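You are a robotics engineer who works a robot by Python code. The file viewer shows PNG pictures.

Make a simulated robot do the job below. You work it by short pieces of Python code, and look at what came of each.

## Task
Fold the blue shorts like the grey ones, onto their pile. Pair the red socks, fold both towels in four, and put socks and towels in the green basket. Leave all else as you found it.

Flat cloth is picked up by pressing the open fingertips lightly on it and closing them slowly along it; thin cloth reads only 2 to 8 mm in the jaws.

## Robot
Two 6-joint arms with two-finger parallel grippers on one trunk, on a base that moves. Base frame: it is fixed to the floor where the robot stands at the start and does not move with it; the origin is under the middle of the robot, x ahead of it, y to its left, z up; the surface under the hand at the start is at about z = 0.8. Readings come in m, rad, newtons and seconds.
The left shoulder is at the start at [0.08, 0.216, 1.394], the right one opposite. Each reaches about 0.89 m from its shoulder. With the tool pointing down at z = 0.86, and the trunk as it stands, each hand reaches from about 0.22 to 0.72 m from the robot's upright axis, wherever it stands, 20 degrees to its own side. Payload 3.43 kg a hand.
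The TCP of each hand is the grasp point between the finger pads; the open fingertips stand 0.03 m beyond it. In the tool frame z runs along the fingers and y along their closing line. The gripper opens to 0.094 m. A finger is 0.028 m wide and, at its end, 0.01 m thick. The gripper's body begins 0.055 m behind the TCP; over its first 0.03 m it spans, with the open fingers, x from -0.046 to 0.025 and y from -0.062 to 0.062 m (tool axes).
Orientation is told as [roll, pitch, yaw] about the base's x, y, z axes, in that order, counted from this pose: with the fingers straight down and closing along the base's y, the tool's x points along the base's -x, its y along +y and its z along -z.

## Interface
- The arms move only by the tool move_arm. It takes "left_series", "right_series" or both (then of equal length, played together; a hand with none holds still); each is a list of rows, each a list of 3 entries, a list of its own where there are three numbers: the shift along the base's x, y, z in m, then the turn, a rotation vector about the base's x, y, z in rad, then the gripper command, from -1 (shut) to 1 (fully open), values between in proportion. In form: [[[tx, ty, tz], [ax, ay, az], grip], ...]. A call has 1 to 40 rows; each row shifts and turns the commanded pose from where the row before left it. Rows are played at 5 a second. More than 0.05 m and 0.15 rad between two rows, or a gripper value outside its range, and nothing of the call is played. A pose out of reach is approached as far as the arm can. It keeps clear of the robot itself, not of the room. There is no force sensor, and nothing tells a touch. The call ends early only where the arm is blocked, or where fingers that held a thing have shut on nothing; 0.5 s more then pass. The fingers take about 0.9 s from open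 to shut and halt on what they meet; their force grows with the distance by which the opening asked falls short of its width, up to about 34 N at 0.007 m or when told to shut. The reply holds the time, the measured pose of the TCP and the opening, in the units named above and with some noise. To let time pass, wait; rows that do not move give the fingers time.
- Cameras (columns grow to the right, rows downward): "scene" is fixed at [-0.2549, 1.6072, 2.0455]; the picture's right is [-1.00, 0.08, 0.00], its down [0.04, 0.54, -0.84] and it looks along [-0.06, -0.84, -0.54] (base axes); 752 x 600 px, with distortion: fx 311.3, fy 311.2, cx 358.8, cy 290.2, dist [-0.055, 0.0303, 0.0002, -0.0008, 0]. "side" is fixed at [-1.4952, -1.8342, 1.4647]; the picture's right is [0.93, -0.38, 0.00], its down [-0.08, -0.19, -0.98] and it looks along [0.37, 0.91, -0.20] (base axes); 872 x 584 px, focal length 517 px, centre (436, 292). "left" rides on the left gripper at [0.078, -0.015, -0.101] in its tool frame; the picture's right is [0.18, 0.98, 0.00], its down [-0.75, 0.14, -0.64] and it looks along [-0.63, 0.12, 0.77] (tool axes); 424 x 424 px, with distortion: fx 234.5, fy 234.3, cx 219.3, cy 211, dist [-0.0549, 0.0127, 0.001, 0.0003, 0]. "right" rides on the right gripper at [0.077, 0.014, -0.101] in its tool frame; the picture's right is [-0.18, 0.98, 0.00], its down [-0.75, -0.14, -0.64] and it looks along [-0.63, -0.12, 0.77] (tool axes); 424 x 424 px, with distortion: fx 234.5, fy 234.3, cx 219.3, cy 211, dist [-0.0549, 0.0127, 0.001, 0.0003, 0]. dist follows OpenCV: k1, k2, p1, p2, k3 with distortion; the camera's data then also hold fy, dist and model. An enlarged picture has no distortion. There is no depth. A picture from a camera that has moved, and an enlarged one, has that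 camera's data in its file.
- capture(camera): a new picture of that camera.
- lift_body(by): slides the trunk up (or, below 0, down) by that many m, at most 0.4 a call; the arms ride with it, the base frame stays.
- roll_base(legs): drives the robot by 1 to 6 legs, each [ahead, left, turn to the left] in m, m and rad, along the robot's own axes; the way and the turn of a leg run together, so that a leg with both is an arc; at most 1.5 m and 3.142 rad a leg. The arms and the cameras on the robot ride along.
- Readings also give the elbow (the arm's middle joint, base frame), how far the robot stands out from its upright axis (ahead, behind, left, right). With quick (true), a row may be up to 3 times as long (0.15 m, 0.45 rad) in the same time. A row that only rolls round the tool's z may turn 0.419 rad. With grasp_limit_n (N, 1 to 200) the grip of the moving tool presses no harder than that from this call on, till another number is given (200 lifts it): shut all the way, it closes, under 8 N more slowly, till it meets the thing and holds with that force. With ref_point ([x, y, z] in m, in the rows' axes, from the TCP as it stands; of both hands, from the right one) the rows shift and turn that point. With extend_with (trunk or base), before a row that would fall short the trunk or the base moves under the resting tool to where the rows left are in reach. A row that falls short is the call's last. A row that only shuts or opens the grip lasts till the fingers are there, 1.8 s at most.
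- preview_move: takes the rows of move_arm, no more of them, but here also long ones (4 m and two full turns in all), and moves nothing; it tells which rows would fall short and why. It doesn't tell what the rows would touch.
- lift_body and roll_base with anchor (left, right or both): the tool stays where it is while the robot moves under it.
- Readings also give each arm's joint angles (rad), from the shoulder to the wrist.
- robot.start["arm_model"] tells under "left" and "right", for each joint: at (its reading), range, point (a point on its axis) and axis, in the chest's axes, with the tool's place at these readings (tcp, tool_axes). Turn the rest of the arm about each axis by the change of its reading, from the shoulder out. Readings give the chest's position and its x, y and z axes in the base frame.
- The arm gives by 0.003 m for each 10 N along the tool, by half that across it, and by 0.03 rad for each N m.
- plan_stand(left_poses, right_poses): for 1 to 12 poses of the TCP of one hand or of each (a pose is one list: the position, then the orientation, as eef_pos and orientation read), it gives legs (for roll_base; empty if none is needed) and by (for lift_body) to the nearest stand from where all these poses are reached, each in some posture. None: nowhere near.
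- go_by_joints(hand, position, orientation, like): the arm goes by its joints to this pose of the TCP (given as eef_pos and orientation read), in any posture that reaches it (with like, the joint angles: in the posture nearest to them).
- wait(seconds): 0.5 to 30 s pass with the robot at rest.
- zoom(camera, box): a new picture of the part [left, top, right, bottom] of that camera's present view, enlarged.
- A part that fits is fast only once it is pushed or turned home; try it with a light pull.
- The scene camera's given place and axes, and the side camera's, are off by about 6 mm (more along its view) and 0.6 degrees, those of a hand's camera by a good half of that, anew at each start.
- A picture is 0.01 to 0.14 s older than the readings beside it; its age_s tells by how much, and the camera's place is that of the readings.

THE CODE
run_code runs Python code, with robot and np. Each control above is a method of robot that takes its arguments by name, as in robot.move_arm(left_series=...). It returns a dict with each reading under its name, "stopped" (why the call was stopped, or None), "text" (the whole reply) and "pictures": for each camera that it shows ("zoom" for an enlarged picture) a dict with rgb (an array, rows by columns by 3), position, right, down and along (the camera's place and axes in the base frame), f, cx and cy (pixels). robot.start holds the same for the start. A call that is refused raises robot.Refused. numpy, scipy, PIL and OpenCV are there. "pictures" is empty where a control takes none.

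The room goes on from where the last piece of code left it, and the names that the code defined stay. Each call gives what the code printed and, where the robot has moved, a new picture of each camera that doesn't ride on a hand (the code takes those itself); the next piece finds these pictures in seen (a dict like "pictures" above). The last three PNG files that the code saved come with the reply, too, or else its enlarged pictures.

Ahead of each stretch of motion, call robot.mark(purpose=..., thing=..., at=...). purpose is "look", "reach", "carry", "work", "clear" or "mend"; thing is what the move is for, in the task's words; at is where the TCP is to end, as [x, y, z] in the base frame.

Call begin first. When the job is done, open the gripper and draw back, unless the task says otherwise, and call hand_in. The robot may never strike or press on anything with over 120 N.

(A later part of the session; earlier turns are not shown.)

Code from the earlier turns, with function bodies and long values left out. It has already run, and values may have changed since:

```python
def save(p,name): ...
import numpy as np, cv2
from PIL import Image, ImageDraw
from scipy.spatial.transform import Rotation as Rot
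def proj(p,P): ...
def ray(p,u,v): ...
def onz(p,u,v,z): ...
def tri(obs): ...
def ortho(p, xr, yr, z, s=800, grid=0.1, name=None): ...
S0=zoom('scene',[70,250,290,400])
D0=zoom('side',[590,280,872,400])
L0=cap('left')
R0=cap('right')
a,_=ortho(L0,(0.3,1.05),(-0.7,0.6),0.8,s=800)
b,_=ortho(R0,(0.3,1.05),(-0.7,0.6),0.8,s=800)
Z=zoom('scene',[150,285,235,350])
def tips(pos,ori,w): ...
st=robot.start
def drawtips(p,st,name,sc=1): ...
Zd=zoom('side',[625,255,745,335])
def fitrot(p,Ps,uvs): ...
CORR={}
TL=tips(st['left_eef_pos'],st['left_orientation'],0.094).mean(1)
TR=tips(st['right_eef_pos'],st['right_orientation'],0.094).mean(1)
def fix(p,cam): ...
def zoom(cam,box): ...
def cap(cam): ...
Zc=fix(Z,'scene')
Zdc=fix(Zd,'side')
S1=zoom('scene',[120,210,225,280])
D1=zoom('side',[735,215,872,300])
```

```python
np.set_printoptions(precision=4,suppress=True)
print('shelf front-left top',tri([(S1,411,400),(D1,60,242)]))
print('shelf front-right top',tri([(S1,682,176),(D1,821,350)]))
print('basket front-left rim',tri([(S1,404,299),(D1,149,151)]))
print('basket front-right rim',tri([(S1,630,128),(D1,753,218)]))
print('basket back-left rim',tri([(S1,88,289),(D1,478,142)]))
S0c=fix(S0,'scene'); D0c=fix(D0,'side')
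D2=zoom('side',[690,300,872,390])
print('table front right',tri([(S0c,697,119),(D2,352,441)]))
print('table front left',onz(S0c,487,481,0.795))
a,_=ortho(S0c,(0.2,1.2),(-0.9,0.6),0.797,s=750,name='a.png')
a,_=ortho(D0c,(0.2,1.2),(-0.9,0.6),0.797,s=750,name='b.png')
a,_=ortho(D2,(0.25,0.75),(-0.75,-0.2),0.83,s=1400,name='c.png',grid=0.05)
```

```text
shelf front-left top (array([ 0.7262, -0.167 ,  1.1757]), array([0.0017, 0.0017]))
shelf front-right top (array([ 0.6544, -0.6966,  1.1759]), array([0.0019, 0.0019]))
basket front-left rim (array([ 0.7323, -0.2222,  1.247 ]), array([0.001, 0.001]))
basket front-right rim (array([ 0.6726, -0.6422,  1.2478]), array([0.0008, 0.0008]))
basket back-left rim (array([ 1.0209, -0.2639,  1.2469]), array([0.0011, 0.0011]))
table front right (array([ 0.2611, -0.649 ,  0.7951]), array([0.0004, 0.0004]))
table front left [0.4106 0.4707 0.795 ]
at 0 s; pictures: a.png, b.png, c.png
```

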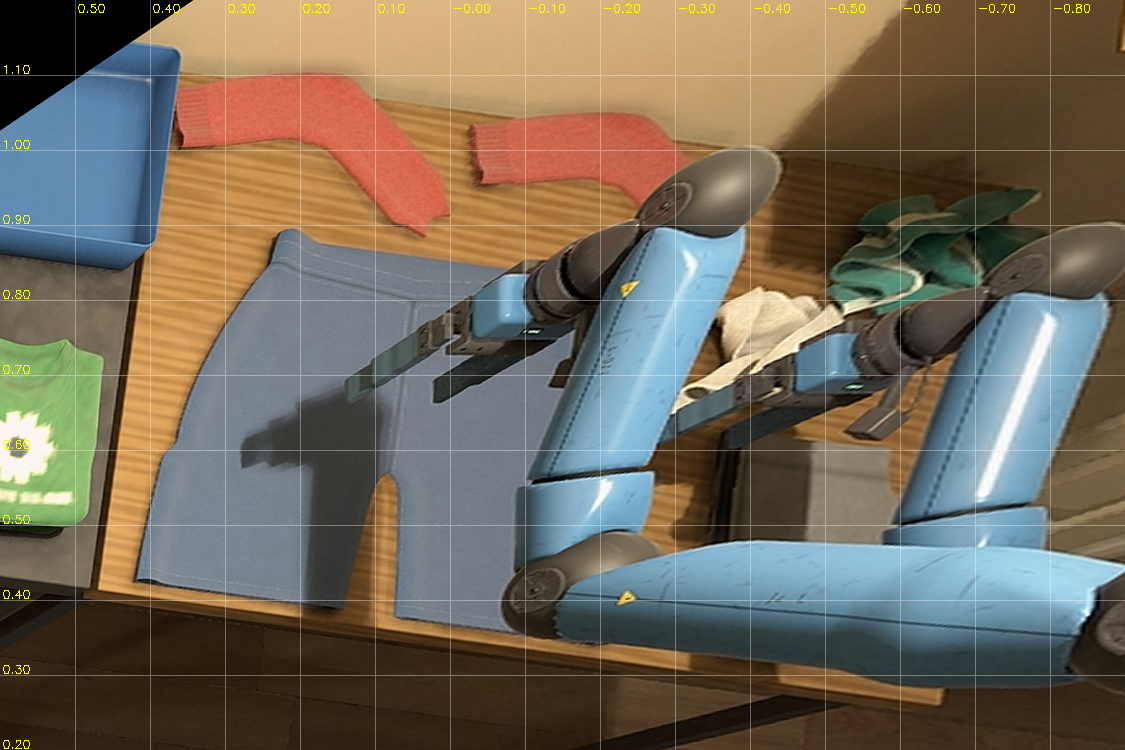

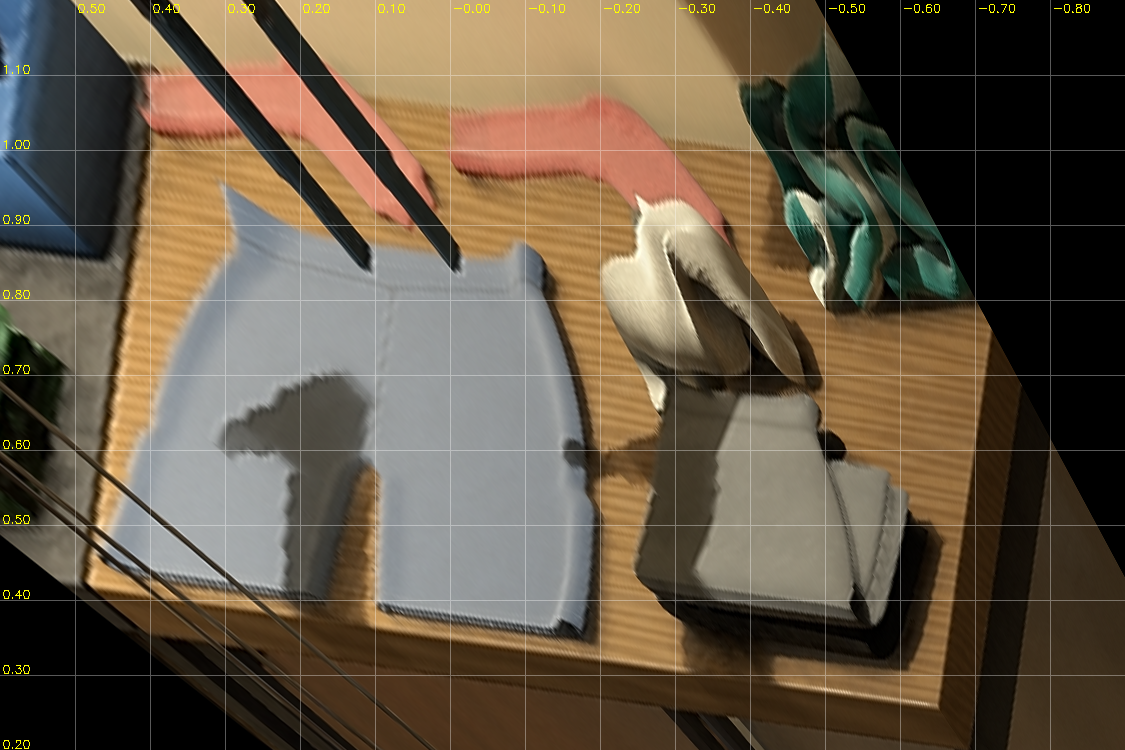

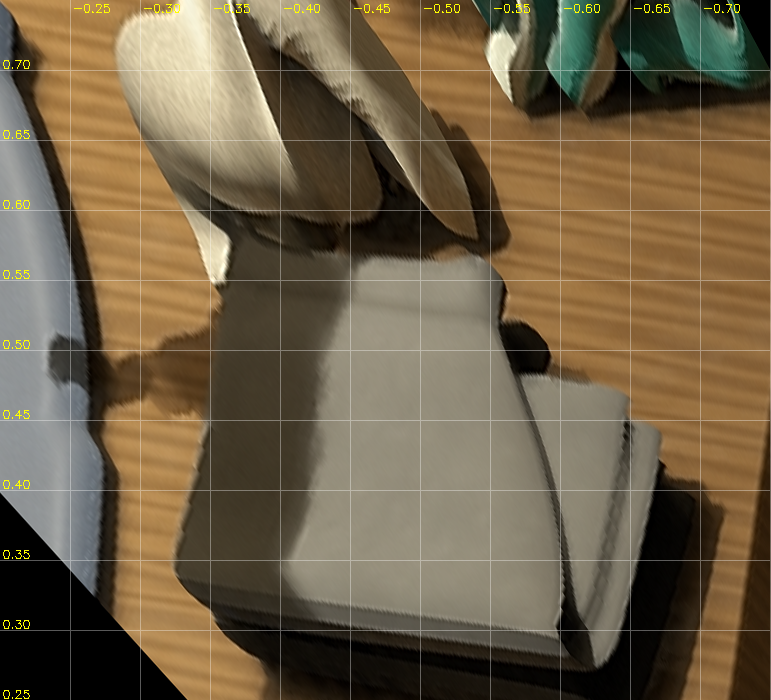

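```python
A=zoom('scene',[200,220,400,450]); save(A,'a.png')
B=zoom('side',[490,170,790,570]); save(B,'b.png')
print(A['rgb'].shape,B['rgb'].shape)
C=zoom('side',[700,325,810,380]); save(C,'c.png')
```

```text
(599, 752, 3) (584, 872, 3)
at 0 s; pictures: a.png, b.png, c.png
```

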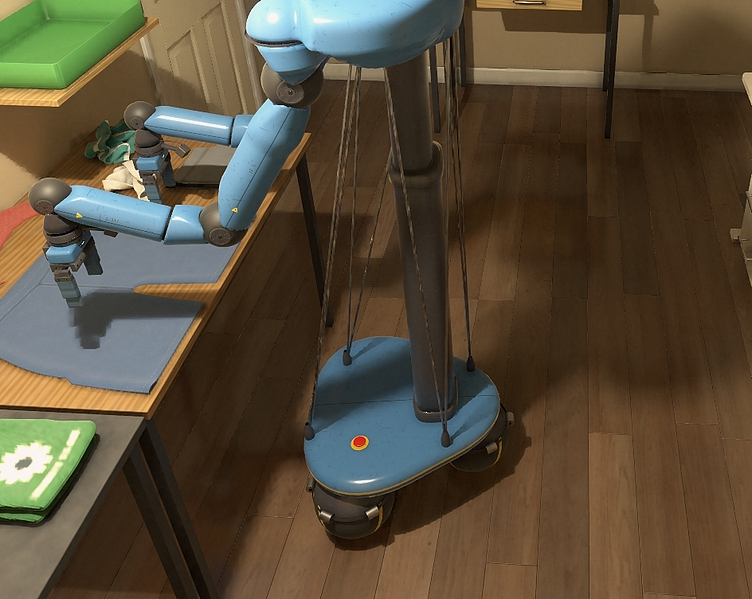

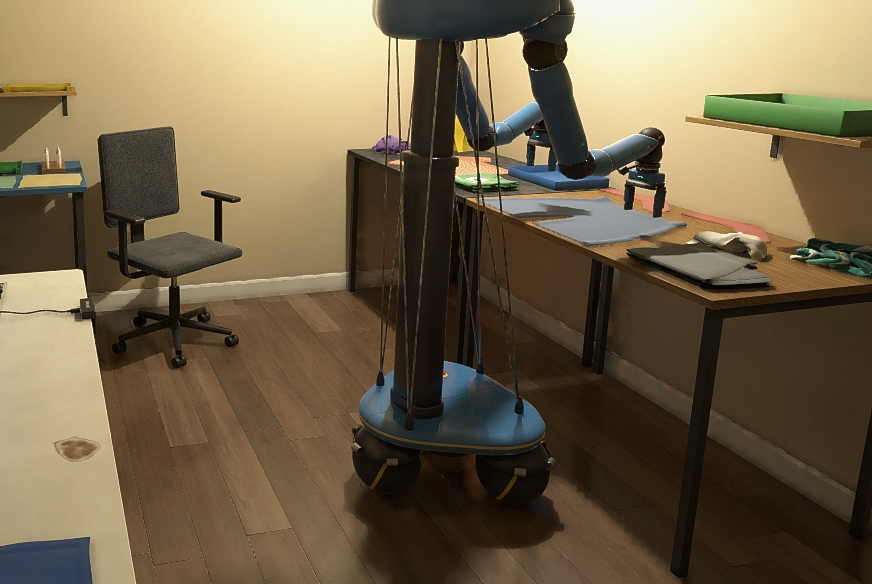

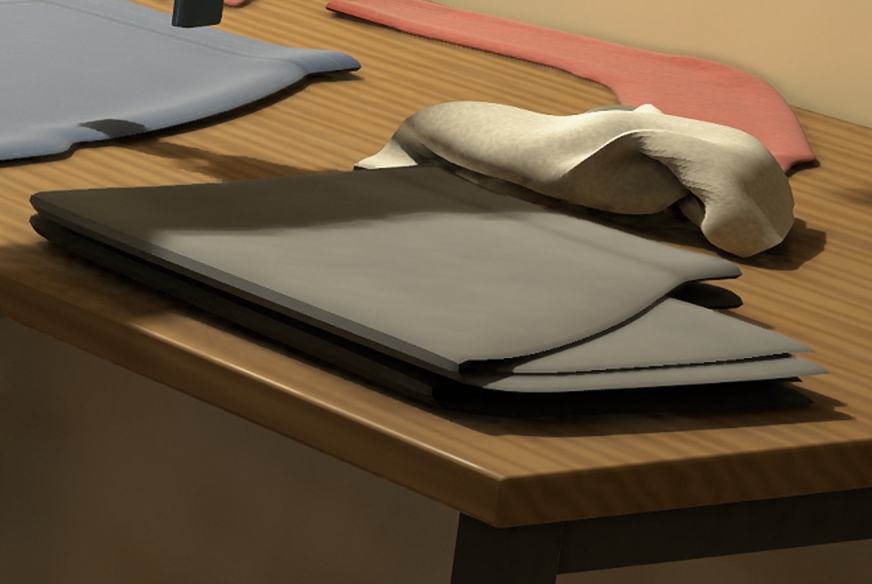

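```python
print('front-left stay foot',tri([(A,309,433),(B,480,370)]))
print('front-right stay foot',tri([(A,347,360),(B,519,409)]))
print('rear-left',tri([(A,446,441),(B,380,381)]))
print('rear-right',tri([(A,470,366),(B,409,425)]))
# front-right stay upper point
for y in (-0.12,-0.08,-0.04):
    d=ray(B,486,40); t=(y-B['position'][1])/d[1]; P=B['position']+t*d; print(P,proj(A,P))
TH=-np.arctan2(0.1495,1.1197)
U=np.array([np.cos(TH),np.sin(TH),0]); V=np.array([-np.sin(TH),np.cos(TH),0])
def T2B(p): p=np.asarray(p,float); return p[...,0:1]*U+p[...,1:2]*V+p[...,2:3]*np.array([0,0,1.])
def B2T(p): p=np.asarray(p,float); return np.stack([p@U,p@V,p[...,2]],-1)
def orthoT(p,ur,vr,z,s=900,grid=0.1,name=None):
    q=dict(p)
    for k in ('position','right','down','along'): q[k]=B2T(p[k])
    return ortho(q,ur,vr,z,s,grid,name)
def onT(p,u,v,z): return B2T(onz(p,u,v,z))
def triT(obs):
    X,r=tri(obs); return B2T(X),r
S2=zoom('scene',[85,265,265,390])
orthoT(S2,(0.3,1.1),(-0.65,0.6),0.8,s=900,name='a.png')
orthoT(D0c,(0.3,1.1),(-0.65,0.6),0.8,s=900,name='b.png')
S3=zoom('scene',[175,250,275,330]); save(S3,'c.png')
print('pile far-left top',triT([(S3,351,305),(C,432,165)]))
print('pile far-right top',triT([(S3,411,203),(C,740,268)]))
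```

```text
front-left stay foot (array([0.2237, 0.1092, 0.2796]), array([0.0024, 0.0024]))
front-right stay foot (array([ 0.1513, -0.1588,  0.281 ]), array([0.0018, 0.0018]))
rear-left (array([-0.1501,  0.1651,  0.282 ]), array([0.0015, 0.0015]))
rear-right (array([-0.221 , -0.1073,  0.2793]), array([0.0036, 0.0036]))
[-0.042 -0.12   1.42 ] [372.1225   0.9919]
[-0.0081 -0.08    1.419 ] [354.8578   8.2645]
[ 0.0258 -0.04    1.418 ] [336.878   15.8383]
pile far-left top (array([ 0.6381, -0.2742,  0.8201]), array([0.0073, 0.0073]))
pile far-right top (array([ 0.6485, -0.4561,  0.8227]), array([0.0004, 0.0004]))
at 0 s; pictures: a.png, b.png, c.png
```

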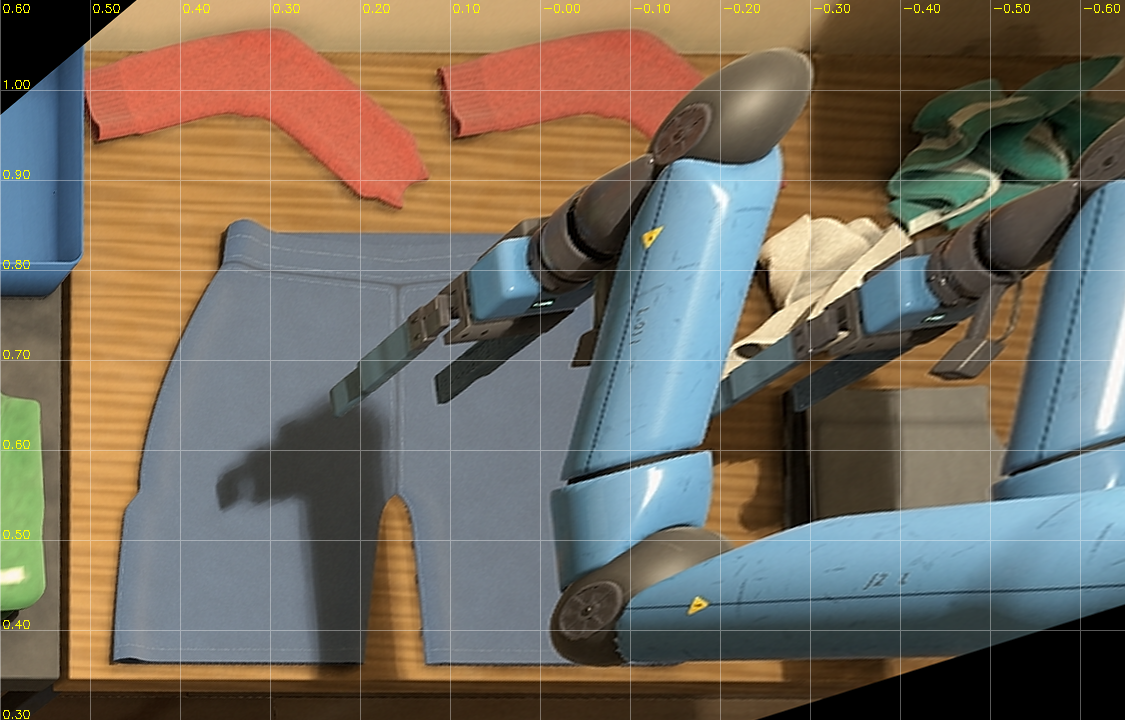

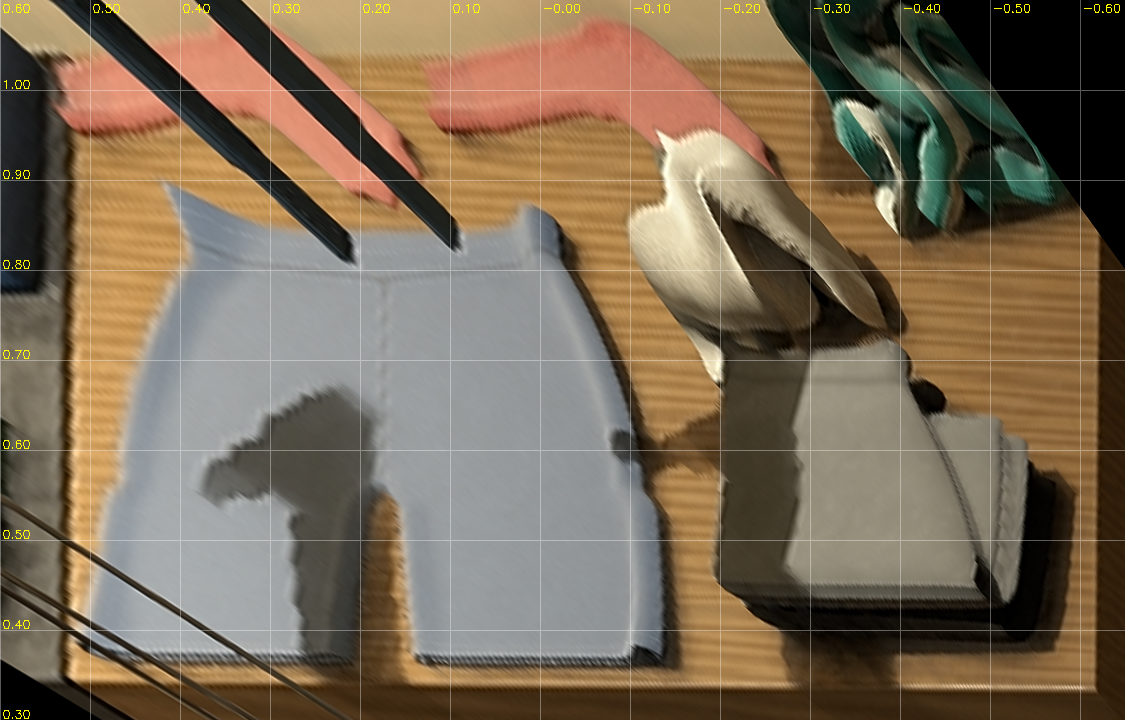

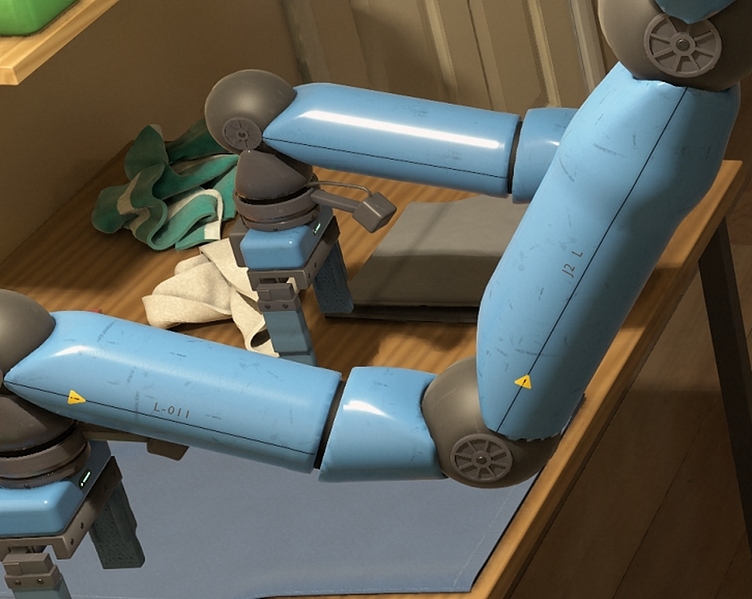

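```python
AM=robot.start['arm_model']
IDX=[0,1,3,4,5,6]
def fk(h,q):
    m=AM[h]; R=np.eye(3); t=np.zeros(3); pts=[]
    for j in range(7):
        p=np.array(m['point'][j]); pts.append(R@p+t)
        if j==2: continue
        a=np.array(m['axis'][j]); a=a/np.linalg.norm(a)
        Rj=Rot.from_rotvec(a*(q[j]-m['at'][j])).as_matrix()
        t=R@(p-Rj@p)+t; R=R@Rj
    return R@np.array(m['tcp'])+t, R@np.array(m['tool_axes']).T, np.array(pts)
# analytic planar model
mL=AM['left']; SH=np.array(mL['point'][1]); EL=np.array(mL['point'][3]); WR=np.array(mL['point'][5])
L1=np.linalg.norm(EL-SH); L2=np.linalg.norm(WR-EL); LT=0.205
def ang(d): return np.arctan2(d[2],np.hypot(d[0],d[1]))
a1_0=ang(EL-SH); a2_0=ang(WR-EL); fa_0=ang(-np.array(mL['axis'][4]))
print(L1,L2,np.degrees([a1_0,a2_0,fa_0]))
def ik(h,pos,Rm):
    """pos, Rm in chest frame. returns dict or None"""
    sh=np.array([0.0796,0.2156 if h=='left' else -0.2156,0])
    w=pos-LT*Rm[:,2]; d=w-sh; r=np.hypot(d[0],d[1]); D=np.linalg.norm(d)
    if D>L1+L2-0.004: return None
    yaw=np.arctan2(d[1],d[0]); el=np.arctan2(d[2],r)
    A=np.arccos((L1*L1+D*D-L2*L2)/(2*L1*D)); Bq=np.arccos((L2*L2+D*D-L1*L1)/(2*L2*D))
    a1=el-A; a2=el+Bq
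    q1=mL['at'][1]+(a1-a1_0); q3=mL['at'][3]+(a2-a1)-(a2_0-a1_0)
    fa=a2+fa_0-a2_0
    e=np.array([np.cos(yaw),np.sin(yaw),0]); z=np.array([0,0,1.])
    f=e*np.cos(fa)+z*np.sin(fa); n=np.cross(z,e); up=np.cross(f,n)
    tz=Rm[:,2]; q5=np.arccos(np.clip(f@tz,-1,1))
    q4=np.arctan2(tz@n,-(tz@up))
    # wrist roll
    ax=np.cross(f,tz); ax/=np.linalg.norm(ax)+1e-9
    q6=np.arctan2(np.cross(ax,Rm[:,1])@tz,ax@Rm[:,1])
    elbow=sh+L1*(e*np.cos(a1)+z*np.sin(a1))
    marg=min(1.8675-abs(yaw),q1+1.152,2.164-q1,q3-0.035,2.5656-q3,2.007-q5,2.862-abs(q4),3.0-abs(q6))
    return dict(q=np.array([yaw,q1,q3,q4,q5,q6]),elbow=elbow,wrist=w,sh=sh,marg=marg,D=D)
R0m=np.diag([-1.,1,-1])
print(ik('left',np.array(mL['tcp']),R0m))
for lean in (-20,0,20,40,60,90):
    Rm=Rot.from_rotvec([0,-np.radians(lean),0]).as_matrix()@R0m
    print('lean',lean)
    for dz in (-0.68,-0.6,-0.55,-0.5,-0.45,-0.4,-0.35,-0.3,-0.2,-0.1,0,0.1):
        ok=[r for r in np.arange(-0.1,0.95,0.01) if (s:=ik('left',np.array([0.0796+r,0.2156,dz]),Rm)) and s['marg']>0]
        print('  dz',dz,(round(min(ok),2),round(max(ok),2)) if ok else None,end=';')
    print()
```

```text
0.3643279017588414 0.3197959662034529 [-59.3098  18.0146  24.6518]
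{'q': array([0.0897, 0.4334, 1.5684, 0.    , 2.0019, 0.0897]), 'elbow': array([ 0.2647,  0.2323, -0.3134]), 'wrist': array([ 0.5675,  0.2595, -0.2142]), 'sh': array([0.0796, 0.2156, 0.    ]), 'marg': np.float64(0.005071208367641855), 'D': np.float64(0.5346543369318162)}
lean -20
  dz -0.68 (np.float64(-0.07), np.float64(0.4));  dz -0.6 (np.float64(-0.07), np.float64(0.47));  dz -0.55 (np.float64(-0.07), np.float64(0.5));  dz -0.5 (np.float64(-0.07), np.float64(0.53));  dz -0.45 (np.float64(0.52), np.float64(0.55));  dz -0.4 (np.float64(0.56), np.float64(0.57));  dz -0.35 (np.float64(0.59), np.float64(0.59));  dz -0.3 None;code13:25: RuntimeWarning: invalid value encountered in arccos
  A=np.arccos((L1*L1+D*D-L2*L2)/(2*L1*D)); Bq=np.arccos((L2*L2+D*D-L1*L1)/(2*L2*D))
  dz -0.2 (np.float64(-0.07), np.float64(-0.03));  dz -0.1 None;  dz 0 None;  dz 0.1 None;
lean 0
  dz -0.68 (np.float64(0.01), np.float64(0.48));  dz -0.6 (np.float64(0.01), np.float64(0.55));  dz -0.55 (np.float64(0.01), np.float64(0.58));  dz -0.5 (np.float64(0.01), np.float64(0.61));  dz -0.45 (np.float64(0.11), np.float64(0.63));  dz -0.4 (np.float64(0.52), np.float64(0.65));  dz -0.35 (np.float64(0.58), np.float64(0.66));  dz -0.3 (np.float64(0.62), np.float64(0.67));  dz -0.2 (np.float64(0.01), np.float64(0.68));  dz -0.1 (np.float64(0.67), np.float64(0.67));  dz 0 None;  dz 0.1 None;
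lean 20
  dz -0.68 (np.float64(0.08), np.float64(0.54));  dz -0.6 (np.float64(0.08), np.float64(0.61));  dz -0.55 (np.float64(0.08), np.float64(0.64));  dz -0.5 (np.float64(0.08), np.float64(0.67));  dz -0.45 (np.float64(0.15), np.float64(0.69));  dz -0.4 (np.float64(0.24), np.float64(0.71));  dz -0.35 (np.float64(0.4), np.float64(0.73));  dz -0.3 (np.float64(0.52), np.float64(0.74));  dz -0.2 (np.float64(0.08), np.float64(0.75));  dz -0.1 (np.float64(0.67), np.float64(0.74));  dz 0 (np.float64(0.69), np.float64(0.72));  dz 0.1 (np.float64(0.68), np.float64(0.68));
lean 40
  dz -0.68 (np.float64(0.14), np.float64(0.56));  dz -0.6 (np.float64(0.14), np.float64(0.64));  dz -0.55 (np.float64(0.14), np.float64(0.68));  dz -0.5 (np.float64(0.14), np.float64(0.71));  dz -0.45 (np.float64(0.14), np.float64(0.74));  dz -0.4 (np.float64(0.25), np.float64(0.76));  dz -0.35 (np.float64(0.32), np.float64(0.78));  dz -0.3 (np.float64(0.36), np.float64(0.79));  dz -0.2 (np.float64(0.14), np.float64(0.81));  dz -0.1 (np.float64(0.6), np.float64(0.8));  dz 0 (np.float64(0.65), np.float64(0.79));  dz 0.1 (np.float64(0.67), np.float64(0.76));
lean 60
  dz -0.68 None;  dz -0.6 (np.float64(0.24), np.float64(0.63));  dz -0.55 (np.float64(0.18), np.float64(0.68));  dz -0.5 (np.float64(0.18), np.float64(0.72));  dz -0.45 (np.float64(0.18), np.float64(0.76));  dz -0.4 (np.float64(0.18), np.float64(0.78));  dz -0.35 (np.float64(0.28), np.float64(0.81));  dz -0.3 (np.float64(0.36), np.float64(0.82));  dz -0.2 (np.float64(0.43), np.float64(0.85));  dz -0.1 (np.float64(0.18), np.float64(0.85));  dz 0 (np.float64(0.54), np.float64(0.84));  dz 0.1 (np.float64(0.59), np.float64(0.82));
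lean 90
  dz -0.68 None;  dz -0.6 None;  dz -0.55 None;  dz -0.5 None;  dz -0.45 None;  dz -0.4 (np.float64(0.5), np.float64(0.55));  dz -0.35 (np.float64(0.34), np.float64(0.7));  dz -0.3 (np.float64(0.28), np.float64(0.77));  dz -0.2 (np.float64(0.39), np.float64(0.84));  dz -0.1 (np.float64(0.46), np.float64(0.87));  dz 0 (np.float64(0.21), np.float64(0.88));  dz 0.1 (np.float64(0.46), np.float64(0.87));
at 0 s; pictures: none, as the robot has not moved
```

```python
def plane(p,a,b):
    n=np.cross(ray(p,*a),ray(p,*b)); n/=np.linalg.norm(n); return n,n@p['position']
def lineat(pl1,pl2,z):
    return np.linalg.solve(np.array([pl1[0],pl2[0],[0,0,1]]),np.array([pl1[1],pl2[1],z]))
for nm,pa,pb in (('FL',plane(A,(310,425),(353,68)),plane(B,(480,362),(476,42))),('FR',plane(A,(348,350),(359,68)),plane(B,(518,400),(487,42)))):
    print(nm,[lineat(pa,pb,z) for z in (0.28,0.78,1.0,1.35)])
def segd(p1,q1,p2,q2):
    d1=q1-p1; d2=q2-p2; r=p1-p2; a=d1@d1; e=d2@d2; f=d2@r; c=d1@r; b=d1@d2; den=a*e-b*b
    s=np.clip((b*f-c*e)/den,0,1) if den>1e-12 else 0.
    t=(b*s+f)/e if e>1e-12 else 0.
    if t<0 or t>1 or e<=1e-12:
        t=np.clip(t,0,1); s=np.clip((b*t-c)/a,0,1) if a>1e-12 else 0.
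    return np.linalg.norm(p1+d1*s-p2-d2*t)
def Rz(a): c,s=np.cos(a),np.sin(a); return np.array([[c,-s,0],[s,c,0],[0,0,1.]])
def toolR(yaw=0,lean=(0,0)):
    """table-frame tool matrix. yaw deg about z; lean=(du,dv) deg: fingers point towards +u/+v by that much"""
    l=np.radians(np.array(lean,float))
    return Rot.from_rotvec([l[1],-l[0],0]).as_matrix()@Rz(np.radians(yaw))@R0m
def armcaps(h,pos,Rm,base):
    """base=(u,v,heading rad (table frame),chest z). all in table frame"""
    Rb=Rz(base[2]); o=np.array([base[0],base[1],base[3]])
    s=ik(h,Rb.T@(np.asarray(pos)-o),Rb.T@Rm)
    if s is None: return None,-1
    W=lambda p: Rb@p+o
    pos=np.asarray(pos,float); cam=pos+Rm@np.array([0.078,-0.015 if h=='left' else 0.015,-0.101])
    caps=[(W(s['sh']),W(s['elbow']),0.062),(W(s['elbow']),W(s['wrist']),0.05),(W(s['wrist']),pos-0.1*Rm[:,2],0.05),
          (pos+Rm@np.array([-0.01,-0.04,-0.08]),pos+Rm@np.array([-0.01,0.04,-0.08]),0.04),(pos-0.05*Rm[:,2],pos+0.02*Rm[:,2],0.02),(cam,pos-0.14*Rm[:,2],0.022)]
    return caps,min(s['marg'],(L1+L2-s['D'])*8)
def capsd(c1,c2): return min(segd(a[0],a[1],b[0],b[1])-a[2]-b[2] for a in c1 for b in c2)
print(toolR(0,(20,0))[:,2],toolR(0,(0,20))[:,2])
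```

```text
FL [array([0.2253, 0.114 , 0.28  ]), array([0.1171, 0.0407, 0.78  ]), array([0.0695, 0.0085, 1.    ]), array([-0.0062, -0.0428,  1.35  ])]
FR [array([ 0.1508, -0.1561,  0.28  ]), array([ 0.0756, -0.1307,  0.78  ]), array([ 0.0425, -0.1195,  1.    ]), array([-0.0101, -0.1017,  1.35  ])]
[ 0.342   0.     -0.9397] [ 0.      0.342  -0.9397]
at 0 s; pictures: none, as the robot has not moved
```

```python
a,_=ortho(A,(-0.45,0.5),(-0.45,0.65),0.26,s=600)
b,_=ortho(A,(-0.45,0.5),(-0.45,0.65),0.10,s=600)
Image.fromarray(np.hstack([a,b])).save('a.png')
E=zoom('scene',[170,360,290,480]); save(E,'b.png')
print('right front leg foot',onT(B,679,577,0),onT(A,328,325,0))
```

```text
right front leg foot [ 0.3695 -0.595   0.    ] [ 0.388  -0.5798  0.    ]
at 0 s; pictures: a.png, b.png
```

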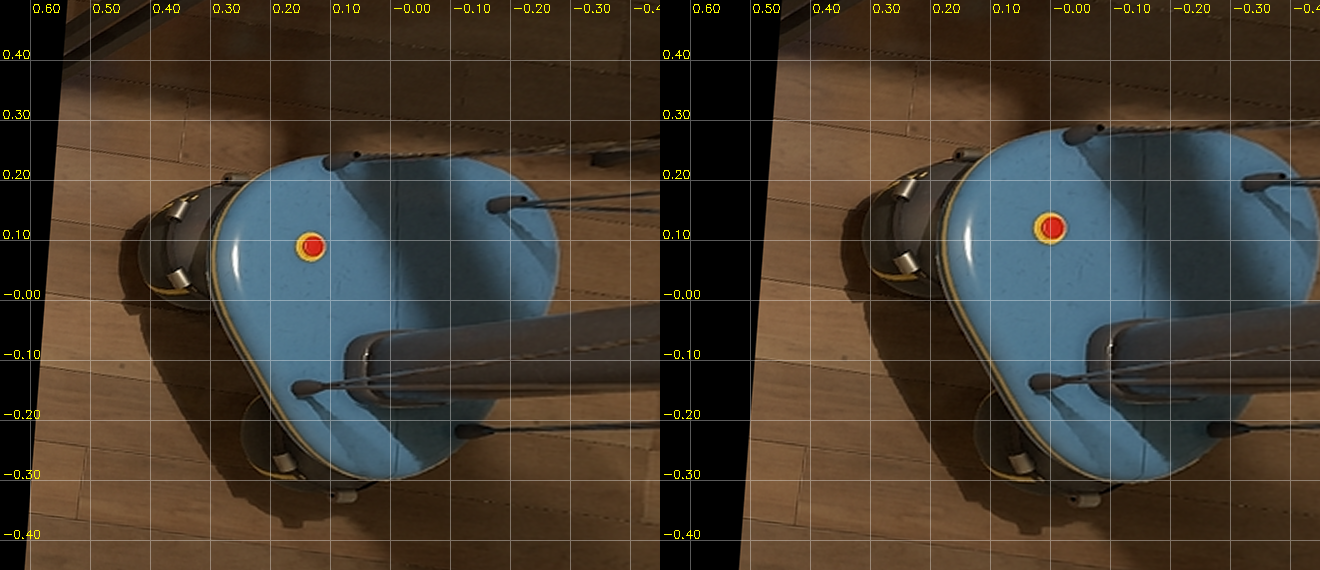

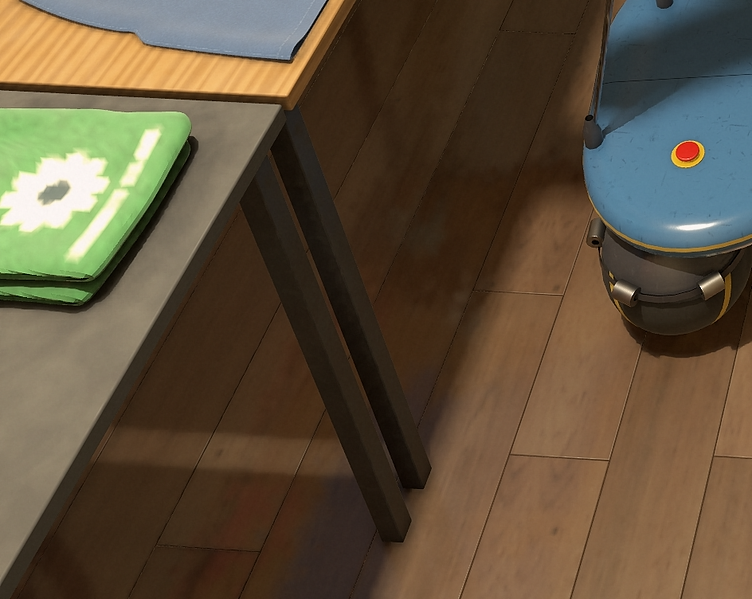

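```python
ZT=0.795
def baseclear(b):
    Rb=Rz(b[2])[:2,:2]; o=np.array(b[:2]); m=1
    for w in ((0.12,0.2),(0.12,-0.18),(-0.21,0)):
        c=o+Rb@np.array(w)
        for leg in ((0.383,0.483),(0.383,-0.578),(0.383,0.56)):
            m=min(m,np.linalg.norm(c-leg)-0.125-0.025)
    for s_ in ((0.135,0.05),(0.09,-0.135),(-0.13,0.15),(-0.2,-0.11)):
        m=min(m,0.345-(o+Rb@np.array(s_))[0]-0.005)
    return m
def stays(b):
    Rb=Rz(b[2]); o=np.array([b[0],b[1],0])
    return [(o+Rb@np.array([0.225,0.114,0.28]),o+Rb@np.array([-0.006,-0.043,b[3]-0.04]),0.006),(o+Rb@np.array([0.151,-0.156,0.28]),o+Rb@np.array([-0.01,-0.10,b[3]-0.04]),0.006)]
VC=0.159
def foldpose(s,u,v0,hmax,t0=5,t1=50,lu=0,zend=0.02):
    w=v0-VC; a=np.pi*s
    tip=np.array([u,VC+w*np.cos(a),ZT+hmax*np.sin(a)+zend*s])
    t=-t0+(t1+t0)*max(0,(s-0.35)/0.65)
    Rm=toolR(0,(lu,t))
    return tip-0.03*Rm[:,2],Rm
def evalb(b,near,ss,un=0.43,uf=0.79,lu=10):
    far='right' if near=='left' else 'left'; m=9; d=9
    for s in ss:
        c1,m1=armcaps(near,*foldpose(s,un,0.45,0.19),b)
        if m1<0: return -1,-1
        c2,m2=armcaps(far,*foldpose(s,uf,0.335,0.11,lu=lu),b)
        if m2<0: return -1,-1
        m=min(m,m1,m2); d=min(d,capsd(c1,c2),capsd(c1,stays(b)))
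    return m,d
import itertools,time
t0=time.time()
for near in ('left','right'):
  for nm,ss in (('all',np.linspace(0,1,7)),('first',np.linspace(0,0.45,3)),('second',np.linspace(0.55,1,3))):
    res=[]
    for hd in range(-60,61,15):
      for ub in (0.08,0.12,0.15,0.18):
        for vb in np.arange(-0.3,0.5,0.05):
          for zc in (1.39,1.47):
            b=(ub,vb,np.radians(hd),zc)
            if baseclear(b)<0.02: continue
            m,d=evalb(b,near,ss)
            if m>0: res.append((min(m*0.5,d),round(m,2),round(d,3),hd,ub,round(vb,2),zc))
    res.sort(reverse=True); print(near,nm,[tuple(float(x) for x in r[1:]) for r in res[:5]],time.time()-t0)
```

```text
left all [] 0.5372264385223389
left first [(0.0, 0.013, 60.0, 0.15, 0.05, 1.47), (0.0, -0.024, 60.0, 0.15, 0.1, 1.47), (0.04, -0.029, 60.0, 0.12, 0.1, 1.47), (0.02, -0.058, 45.0, 0.12, 0.2, 1.47), (0.04, -0.06, 60.0, 0.08, 0.15, 1.47)] 0.9496650695800781
left second [(0.03, -0.031, 60.0, 0.08, -0.3, 1.39)] 1.243760585784912
right all [] 1.3745956420898438
right first [] 1.4976310729980469
right second [(0.2, -0.047, -45.0, 0.18, -0.15, 1.47), (0.11, -0.049, -45.0, 0.12, -0.2, 1.47), (0.18, -0.054, -45.0, 0.15, -0.2, 1.47), (0.2, -0.054, -45.0, 0.15, -0.15, 1.47), (0.19, -0.055, -60.0, 0.18, -0.05, 1.47)] 2.283294677734375
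at 0 s; pictures: none, as the robot has not moved
```

```python
def show(b,near,ss,un=0.43,uf=0.79,lu=10):
    far='right' if near=='left' else 'left'
    for s in ss:
        out=[]
        cs=[]
        for h,pr in ((near,foldpose(s,un,0.45,0.19)),(far,foldpose(s,uf,0.335,0.11,lu=lu))):
            Rb=Rz(b[2]); o=np.array([b[0],b[1],b[3]])
            k=ik(h,Rb.T@(pr[0]-o),Rb.T@pr[1]); out.append(None if k is None else (k['q'].round(2),round(k['D'],3)))
            cs.append(armcaps(h,*pr,b)[0])
        dd=None
        if cs[0] and cs[1]:
            M=np.array([[segd(a[0],a[1],c[0],c[1])-a[2]-c[2] for c in cs[1]] for a in cs[0]]); dd=(M.min().round(3),np.unravel_index(M.argmin(),M.shape),round(capsd(cs[0],stays(b)),3))
        print(round(s,2),out,dd)
show((0.18,0.12,np.radians(20),1.45),'left',np.linspace(0,1,5))
show((0.18,0.12,np.radians(-20),1.45),'right',np.linspace(0,1,5))
```

```text
0.0 [(array([ 0.1 , -0.21,  1.71, -0.08,  1.54,  0.46]), np.float64(0.504)), None] None
0.25 [(array([-0.21, -0.26,  2.2 , -0.09,  1.94,  0.11]), np.float64(0.377)), (array([ 0.36,  0.62,  0.85, -0.18,  1.4 ,  0.73]), np.float64(0.65))] (np.float64(0.158), (np.int64(3), np.int64(1)), np.float64(0.158))
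0.5 [(array([-1.08,  0.02,  2.11,  0.13,  2.22, -0.66]), np.float64(0.401)), (array([0.06, 0.29, 1.49, 0.05, 1.57, 0.42]), np.float64(0.551))] (np.float64(0.004), (np.int64(3), np.int64(0)), np.float64(0.074))
0.75 [(array([-1.47,  0.65,  0.93,  0.24,  2.03, -1.06]), np.float64(0.642)), (array([-0.4 ,  0.19,  1.47,  0.51,  1.5 , -0.05]), np.float64(0.555))] (np.float64(-0.083), (np.int64(1), np.int64(0)), np.float64(-0.002))
1.0 [None, (array([-0.67,  0.4 ,  0.73,  0.9 ,  1.39, -0.62]), np.float64(0.662))] None
0.0 [None, (array([ 0.49,  0.22,  1.22, -0.12,  1.28,  0.17]), np.float64(0.601))] None
0.25 [(array([ 1.45,  0.6 ,  1.08, -0.04,  1.76,  1.1 ]), np.float64(0.622)), (array([ 0.37,  0.18,  1.53, -0.09,  1.54,  0.02]), np.float64(0.542))] (np.float64(-0.091), (np.int64(1), np.int64(0)), np.float64(-0.002))
0.5 [(array([1.11, 0.05, 2.08, 0.11, 2.04, 0.82]), np.float64(0.409)), (array([-0.03,  0.28,  1.51,  0.19,  1.67, -0.35]), np.float64(0.546))] (np.float64(-0.039), (np.int64(3), np.int64(0)), np.float64(0.016))
0.75 [(array([ 0.15, -0.27,  2.14,  0.53,  1.93, -0.02]), np.float64(0.393)), (array([-0.38,  0.7 ,  0.64,  0.49,  1.57, -0.78]), np.float64(0.669))] (np.float64(0.134), (np.int64(3), np.int64(1)), np.float64(0.042))
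1.0 [(array([-0.33, -0.03,  1.34,  0.67,  1.87, -0.67]), np.float64(0.581)), None] None
at 0 s; pictures: none, as the robot has not moved
```

```python
BOXES={'shelf':((0.742,1.06),(-0.604,-0.069),(1.155,1.18)),'basket':((0.752,1.05),(-0.55,-0.12),(1.176,1.248)),'wall':((1.06,1.5),(-2,2),(0,3)),'table':((0.345,1.06),(-0.61,2.0),(0.73,ZT))}
def boxd(caps,names=('shelf','basket','wall')):
    m=9
    for a,b,r in caps:
        P=a+np.linspace(0,1,9)[:,None]*(b-a)
        for n in names:
            bx=np.array(BOXES[n]); d=np.maximum(np.maximum(bx[:,0]-P,P-bx[:,1]),0); m=min(m,np.linalg.norm(d,axis=1).min()-r)
    return m
def foldpose(s,u,v0,hmax,t0=5,t1=45,lu=0,zend=0.02):
    w=v0-VC; a=np.pi*s
    tip=np.array([u,VC+w*np.cos(a),ZT+hmax*np.sin(a)+zend*s])
    t=np.interp(s,[0,0.5,1],[-t0,15,t1])
    Rm=toolR(0,(lu,t))
    return tip-0.03*Rm[:,2],Rm
def ev1(b,s,un=0.42,uf=0.79,lu=5):
    c1,m1=armcaps('left',*foldpose(s,un,0.455,0.20,lu=lu*np.sin(np.pi*s)*2),b)
    if m1<0.02: return False
    c2,m2=armcaps('right',*foldpose(s,uf,0.335,0.12,lu=lu),b)
    if m2<0.02: return False
    return min(capsd(c1,c2),capsd(c1,stays(b)))>0.02 and boxd(c2)>0.015
for hd in (45,60,75,90):
  for ub in (0.14,0.18):
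    for zc in (1.39,1.45):
        line=[]
        for s in np.linspace(0,1,9):
            ok=[vb for vb in np.arange(-0.7,0.45,0.02) if baseclear((ub,vb,np.radians(hd),zc))>0.015 and ev1((ub,vb,np.radians(hd),zc),s)]
            line.append('%.2f..%.2f'%(min(ok),max(ok)) if ok else '-')
        print(hd,ub,zc,' | '.join(line))
```

```text
45 0.14 1.39 0.06..0.36 | 0.00..0.36 | -0.10..0.00 | - | - | - | - | -0.36..-0.36 | -0.36..-0.34
45 0.14 1.45 0.14..0.36 | 0.04..0.36 | -0.04..0.28 | -0.14..0.16 | -0.24..-0.06 | - | - | -0.36..-0.32 | -0.32..-0.32
45 0.18 1.39 - | - | - | - | - | - | - | - | -
45 0.18 1.45 - | - | - | - | - | - | - | - | -
60 0.14 1.39 0.00..0.30 | -0.08..0.30 | -0.16..0.16 | -0.26..-0.12 | -0.34..-0.24 | - | - | -0.42..-0.42 | -0.42..-0.40
60 0.14 1.45 0.06..0.30 | -0.04..0.30 | -0.12..0.22 | -0.22..0.10 | -0.32..-0.02 | - | - | -0.42..-0.38 | -0.42..-0.38
60 0.18 1.39 - | - | - | - | - | - | - | - | -
60 0.18 1.45 - | - | - | - | - | - | - | - | -
75 0.14 1.39 0.02..0.24 | -0.12..0.24 | -0.22..0.16 | -0.32..0.00 | -0.40..-0.14 | - | - | -0.48..-0.48 | -0.48..-0.46
75 0.14 1.45 0.10..0.24 | -0.06..0.24 | -0.18..0.16 | -0.28..0.04 | -0.38..-0.08 | - | - | -0.48..-0.44 | -0.48..-0.46
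75 0.18 1.39 - | - | - | - | - | - | - | - | -
75 0.18 1.45 - | - | - | - | - | - | - | - | -
90 0.14 1.39 0.12..0.20 | -0.02..0.18 | -0.16..0.10 | -0.30..-0.02 | -0.44..-0.14 | - | - | -0.54..-0.54 | -0.54..-0.54
90 0.14 1.45 0.20..0.20 | 0.02..0.20 | -0.14..0.12 | -0.28..-0.02 | -0.42..-0.14 | - | - | -0.54..-0.50 | -
90 0.18 1.39 0.06..0.18 | -0.08..0.18 | -0.20..0.10 | -0.34..0.00 | -0.48..-0.14 | - | - | -0.52..-0.52 | -0.52..-0.52
90 0.18 1.45 0.12..0.18 | -0.02..0.18 | -0.18..0.12 | -0.32..0.00 | -0.46..-0.14 | - | - | -0.52..-0.50 | -0.52..-0.52
at 0 s; pictures: none, as the robot has not moved
```

```python
def ev2(b,s,un=0.41,uf=0.79,lun=0,luf=15,hn=0.18,hf=0.09,t1=40):
    k=min(1,s*3)
    c1,m1=armcaps('left',*foldpose(s,un,0.455,hn,lu=lun*k,t1=t1),b)
    c2,m2=armcaps('right',*foldpose(s,uf,0.335,hf,lu=5+(luf-5)*k,t1=t1),b)
    if c1 is None or c2 is None: return (m1,m2,-1,-1,-1)
    return (m1,m2,capsd(c1,c2),capsd(c1,stays(b)),boxd(c2))
for hd,ub,zc in ((60,0.16,1.45),(75,0.16,1.45),(60,0.16,1.40),(75,0.16,1.40)):
  for lun in (0,15):
    line=[]
    for s in np.linspace(0,1,9):
        ok=[]
        for vb in np.arange(-0.7,0.45,0.02):
            b=(ub,vb,np.radians(hd),zc)
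            if baseclear(b)<0.012: continue
            e=ev2(b,s,lun=lun)
            if min(e[:2])>0.02 and min(e[2:])>0.015: ok.append(vb)
        line.append('%.2f..%.2f'%(min(ok),max(ok)) if ok else '-')
    print(hd,ub,zc,lun,' | '.join(line))
for vb in (-0.3,-0.35,-0.4):
    for s in (0.5,0.625,0.75,0.875,1): print(vb,s,np.round(ev2((0.16,vb,np.radians(65),1.43),s),3))
```

```text
60 0.16 1.45 0 0.04..0.30 | -0.06..0.30 | -0.14..0.24 | -0.24..0.00 | -0.34..-0.16 | -0.40..-0.20 | -0.42..-0.30 | -0.42..-0.40 | -0.42..-0.38
60 0.16 1.45 15 0.04..0.30 | -0.06..0.30 | -0.14..0.24 | -0.24..0.12 | -0.34..0.00 | -0.40..-0.14 | -0.42..-0.24 | -0.42..-0.34 | -0.42..-0.40
75 0.16 1.45 0 0.04..0.24 | -0.08..0.24 | -0.20..0.18 | -0.30..0.06 | -0.40..-0.08 | -0.46..-0.22 | -0.48..-0.36 | -0.48..-0.46 | -0.48..-0.42
75 0.16 1.45 15 0.04..0.24 | -0.10..0.24 | -0.20..0.18 | -0.30..0.06 | -0.40..-0.06 | -0.46..-0.20 | -0.48..-0.30 | -0.48..-0.38 | -0.48..-0.44
60 0.16 1.4 0 -0.02..0.30 | -0.10..0.30 | -0.18..0.02 | -0.28..-0.20 | -0.36..-0.30 | -0.42..-0.34 | -0.42..-0.32 | -0.42..-0.40 | -0.42..-0.42
60 0.16 1.4 15 -0.02..0.30 | -0.10..0.30 | -0.18..0.22 | -0.28..0.12 | -0.36..-0.02 | -0.42..-0.14 | -0.42..-0.26 | -0.42..-0.34 | -0.42..-0.40
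75 0.16 1.4 0 -0.02..0.24 | -0.12..0.24 | -0.24..0.14 | -0.34..-0.10 | -0.42..-0.22 | -0.48..-0.26 | -0.48..-0.36 | -0.48..-0.46 | -0.48..-0.48
75 0.16 1.4 15 -0.02..0.24 | -0.14..0.24 | -0.24..0.16 | -0.34..0.06 | -0.42..-0.06 | -0.48..-0.20 | -0.48..-0.32 | -0.48..-0.38 | -0.48..-0.44
-0.3 0.5 [0.131 0.473 0.151 0.131 0.07 ]
-0.3 0.625 [0.095 0.757 0.096 0.083 0.033]
-0.3 0.75 [0.125 0.83  0.009 0.045 0.031]
-0.3 0.875 [ 0.21   0.937 -0.054  0.002  0.071]
-0.3 1 [ 0.362  0.822 -0.024 -0.021  0.113]
-0.35 0.5 [0.191 0.198 0.164 0.157 0.06 ]
-0.35 0.625 [0.146 0.633 0.116 0.096 0.029]
-0.35 0.75 [0.181 0.867 0.038 0.066 0.031]
-0.35 0.875 [ 0.267  0.877 -0.021  0.024  0.071]
-0.35 1 [ 0.414  0.701 -0.005  0.     0.111]
-0.4 0.5 [ 0.262 -1.    -1.    -1.    -1.   ]
-0.4 0.625 [0.201 0.374 0.127 0.113 0.025]
-0.4 0.75 [0.239 0.649 0.062 0.082 0.031]
-0.4 0.875 [0.331 0.698 0.009 0.046 0.07 ]
-0.4 1 [0.479 0.551 0.022 0.022 0.108]
at 0 s; pictures: none, as the robot has not moved
```

```python
def score(b,ss,**kw):
    bc=baseclear(b)
    if bc<0.015: return -1
    m=1
    for s in ss:
        e=ev2(b,s,**kw)
        m=min(m,e[0]*0.3,e[1]*0.15,*e[2:])
        if m<0: return m
    return m
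best=[]
for zc in (1.37,1.40,1.43):
  for sm in (0.5,0.6):
    kw=dict(un=0.41,uf=0.80,lun=18,luf=18,t1=35)
    out=[]
    for ss,vr in ((np.linspace(0,sm,4),np.arange(-0.15,0.1,0.02)),(np.linspace(sm,1,4),np.arange(-0.5,-0.25,0.02))):
        res=[(score((ub,vb,np.radians(hd),zc),ss,**kw),hd,ub,round(vb,2)) for hd in (45,55,65,75) for ub in (0.13,0.16) for vb in vr]
        res.sort(reverse=True); out.append(np.round(res[0],3))
    print(zc,sm,out)
```

```text
1.37 0.5 [array([ 0.011, 75.   ,  0.16 , -0.05 ]), array([ 0.019, 75.   ,  0.16 , -0.42 ])]
1.37 0.6 [array([-0.002, 55.   ,  0.16 ,  0.09 ]), array([ 0.028, 65.   ,  0.13 , -0.42 ])]
1.4 0.5 [array([ 0.012, 65.   ,  0.16 , -0.03 ]), array([ 0.018, 75.   ,  0.16 , -0.42 ])]
1.4 0.6 [array([-0.004, 75.   ,  0.16 ,  0.07 ]), array([ 0.028, 65.   ,  0.16 , -0.42 ])]
1.43 0.5 [array([ 0.006, 65.   ,  0.16 , -0.01 ]), array([ 0.007, 75.   ,  0.16 , -0.4  ])]
1.43 0.6 [array([-0.004, 75.   ,  0.16 ,  0.07 ]), array([ 0.028, 75.   ,  0.16 , -0.44 ])]
at 0 s; pictures: none, as the robot has not moved
```

```python
from scipy.interpolate import PchipInterpolator
RTB=Rz(TH)  # table->base
ST={'r':robot.start}
CMD={}
def meas(h,r=None):
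    r=r or ST['r']
    return B2T(r[h+'_eef_pos']), RTB.T@Rot.from_euler('xyz',r[h+'_orientation']).as_matrix()@R0m
def basepose(r=None):
    r=r or ST['r']; x,y,a=r['robot x, y, heading']; p=B2T([x,y,0])
    return (p[0],p[1],a-TH,r['chest position'][2])
def sync(hs=('left','right')):
    for h in hs:
        p,Rm=meas(h); g=CMD[h][2] if h in CMD else 0.094
        CMD[h]=(p,Rm,g)
sync()
def rep(r=None):
    r=r or ST['r']; b=basepose(r)
    print('t %.1f stopped:'%r['t'],r['stopped'],' base u %.3f v %.3f hd %.1f chest %.3f'%(b[0],b[1],np.degrees(b[2]),b[3]))
    for h in ('left','right'):
        p,Rm=meas(h,r)
        print(' ',h,'tcp',p,'err',(p-CMD[h][0]).round(4),'rot err %.3f'%np.linalg.norm(Rot.from_matrix(Rm@CMD[h][1].T).as_rotvec()),'z',Rm[:,2].round(2),'w %.4f'%r[h+'_grip_width'])
def G(w): return float(np.clip(2*w/0.094-1,-1,1))
def W(tip,yaw=0,lean=(0,0),w=None,Rm=None):
    """waypoint by fingertip centre (table frame)"""
    if Rm is None: Rm=toolR(yaw,lean)
    return (np.array(tip,float)-0.03*Rm[:,2],Rm,w)
def tipof(h): return CMD[h][0]+0.03*CMD[h][1][:,2]
def plan(wps,step=0.035,rstep=0.12,ease=True,nmin=1):
    hs=list(wps); seq={}
    for h in hs:
        s=[CMD[h]]
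        for p,Rm,w in wps[h]: s.append((p,Rm,s[-1][2] if w is None else w))
        seq[h]=s
    n=len(seq[hs[0]]); assert all(len(seq[h])==n for h in hs)
    steps=np.broadcast_to(step,(n-1,))
    dur=[max([1e-3]+[max(np.linalg.norm(seq[h][i+1][0]-seq[h][i][0])/steps[i],np.linalg.norm(Rot.from_matrix(seq[h][i+1][1]@seq[h][i][1].T).as_rotvec())/rstep,abs(seq[h][i+1][2]-seq[h][i][2])/0.02) for h in hs]) for i in range(n-1)]
    T=np.r_[0,np.cumsum(dur)]
    N=max(nmin,int(np.ceil(T[-1]))+(1 if ease else 0))
    while True:
        if ease and N>2:
            wts=np.ones(N); wts[0]=0.55; wts[-1]=0.45
        else: wts=np.ones(N)
        ts=np.r_[0,np.cumsum(wts)]/wts.sum()*T[-1]
        out={}; ok=True
        for h in hs:
            tipsq=np.array([s[0]+0.03*s[1][:,2] for s in seq[h]])
            P=PchipInterpolator(T,tipsq)(ts); Wd=np.interp(ts,T,[s[2] for s in seq[h]])
            Rs=[]
            for t in ts:
                i=min(np.searchsorted(T,t,side='right')-1,n-2); f=(t-T[i])/(T[i+1]-T[i])
                Rs.append(Rot.from_rotvec(f*Rot.from_matrix(seq[h][i+1][1]@seq[h][i][1].T).as_rotvec()).as_matrix()@seq[h][i][1])
            out[h]=[(P[k]-0.03*Rs[k][:,2],Rs[k],Wd[k]) for k in range(N+1)]
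            for k in range(N):
                if np.linalg.norm(out[h][k+1][0]-out[h][k][0])>0.0495 or np.linalg.norm(Rot.from_matrix(Rs[k+1]@Rs[k].T).as_rotvec())>0.149: ok=False
        if ok: return out
        N+=1
def rowsof(tr):
    return [[T2B(b[0]-a[0]).tolist(),T2B(Rot.from_matrix(b[1]@a[1].T).as_rotvec()).tolist(),G(b[2])] for a,b in zip(tr[:-1],tr[1:])]
def check(tr,b=None,verbose=True):
    b=b or basepose(); N=len(next(iter(tr.values()))); worst=dict(ml=(9,0),mr=(9,0),arms=(9,0),stay=(9,0),box=(9,0),low=(9,0))
    def up(k,v,i):
        if v<worst[k][0]: worst[k]=(round(float(v),3),i)
    for i in range(N):
        cs={}
        for h in ('left','right'):
            p=tr[h][i] if h in tr else CMD[h]
            cs[h],m=armcaps(h,p[0],p[1],b); up('m'+h[0],m,i)
            if cs[h]:
                up('stay',capsd(cs[h],stays(b)),i); up('box',boxd(cs[h]),i)
                up('low',boxd([c for j,c in enumerate(cs[h]) if j!=4],('table',)),i)
        if cs['left'] and cs['right']: up('arms',capsd(cs['left'],cs['right']),i)
    if verbose: print('rows',N-1,worst)
    return worst
def play(tr,**kw):
    N=len(next(iter(tr.values())))-1; i=0
    while i<N:
        j=min(N,i+40)
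        r=robot.move_arm(**{h+'_series':rowsof(tr[h][i:j+1]) for h in tr},**kw); ST['r']=r
        for h in tr: CMD[h]=tr[h][j]
        if r['stopped']:
            print('STOPPED',r['text']); rep(); sync(list(tr)); return r
        i=j
    rep(); return r
def preview(tr):
    r=robot.preview_move(**{h+'_series':rowsof(tr[h][:41]) for h in tr}); print(r['text'][:600])
def go(wps,step=0.035,rstep=0.12,ease=True,nmin=1,force=False,**kw):
    tr=plan(wps,step,rstep,ease,nmin); w=check(tr)
    if not force and (min(w['ml'][0],w['mr'][0])<-0.0 or min(w['arms'][0],w['stay'][0],w['box'][0])<0.0):
        raise RuntimeError('not played')
    return play(tr,**kw)
def leg_to(u,v,hd,b=None):
    b=b or basepose(); d=Rz(b[2])[:2,:2].T@np.array([u-b[0],v-b[1]]); th=np.radians(hd)-b[2]
    if abs(th)>1e-4:
        Vm=np.array([[np.sin(th),-(1-np.cos(th))],[1-np.cos(th),np.sin(th)]])/th; d=np.linalg.solve(Vm,d)
    return [float(d[0]),float(d[1]),float(th)]
def base_to(u,v,hd,anchor=None,via=()):
    b0=basepose(); legs=[]; b=b0
    for t in list(via)+[(u,v,hd)]:
        legs.append(leg_to(*t,b=b)); b=(t[0],t[1],np.radians(t[2]),b0[3])
    r=robot.roll_base(legs=legs,**({'anchor':anchor} if anchor else {})); ST['r']=r
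    if r['stopped']: print(r['text'])
    sync(); rep(); return r
def mark(purpose,thing,atT): robot.mark(purpose=purpose,thing=thing,at=T2B(np.array(atT,float)).round(3).tolist())
def arcpath(b0,leg,n=12):
    out=[]
    for f in np.linspace(0,1,n):
        th=leg[2]*f
        Vm=np.array([[np.sin(th),-(1-np.cos(th))],[1-np.cos(th),np.sin(th)]])/th if abs(th)>1e-6 else np.eye(2)
        d=Rz(b0[2])[:2,:2]@Vm@(np.array(leg[:2])*f); out.append((b0[0]+d[0],b0[1]+d[1],b0[2]+th,b0[3]))
    return out
print([round(baseclear(b),3) for b in arcpath(basepose(),leg_to(0.16,0.02,65))])
mark('reach','blue shorts',(0.80,0.34,0.83))
r=base_to(0.16,0.02,65)
print(r['text'])
```

```text
[np.float64(0.212), np.float64(0.204), np.float64(0.183), np.float64(0.159), np.float64(0.136), np.float64(0.115), np.float64(0.095), np.float64(0.076), np.float64(0.059), np.float64(0.044), np.float64(0.031), np.float64(0.02)]
t 3.3 stopped: None  base u 0.157 v 0.016 hd 64.5 chest 1.394
  left tcp [0.1678 0.6419 0.9743] err [0. 0. 0.] rot err 0.000 z [-0. -0. -1.] w 0.0940
  right tcp [0.5687 0.4393 0.9116] err [0. 0. 0.] rot err 0.000 z [ 0.  0. -1.] w 0.0940
t: 3.3
left_eef_pos: [0.2513, 0.614, 0.9743]
left_orientation: [0.0, 0.002, 0.995]
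left_grip_width: 0.094
left_joint angles: [0.089, 0.433, 0.0, 1.567, 0.0, -2.002, -0.089]
left_elbow: [0.109, 0.345, 1.081]
right_eef_pos: [0.6218, 0.3602, 0.9116]
right_orientation: [0.0, 0.0, 0.993]
right_grip_width: 0.094
right_joint angles: [-0.054, 0.358, 0.0, 1.484, 0.0, -1.84, 0.056]
right_elbow: [0.464, 0.086, 1.068]
trunk travel left (down, up): [-0.726, 0.114]
robot x, y, heading: [0.1579, -0.005, 0.993]
stands out: [0.62, 0.41, 0.38, 0.36]
chest position: [0.1599, -0.0034, 1.3943]
chest axes: [[0.5448, 0.8385, -0.0005], [-0.8385, 0.5448, 0.0002], [0.0004, 0.0003, 1.0]]
at 3 s; pictures: scene, side
```

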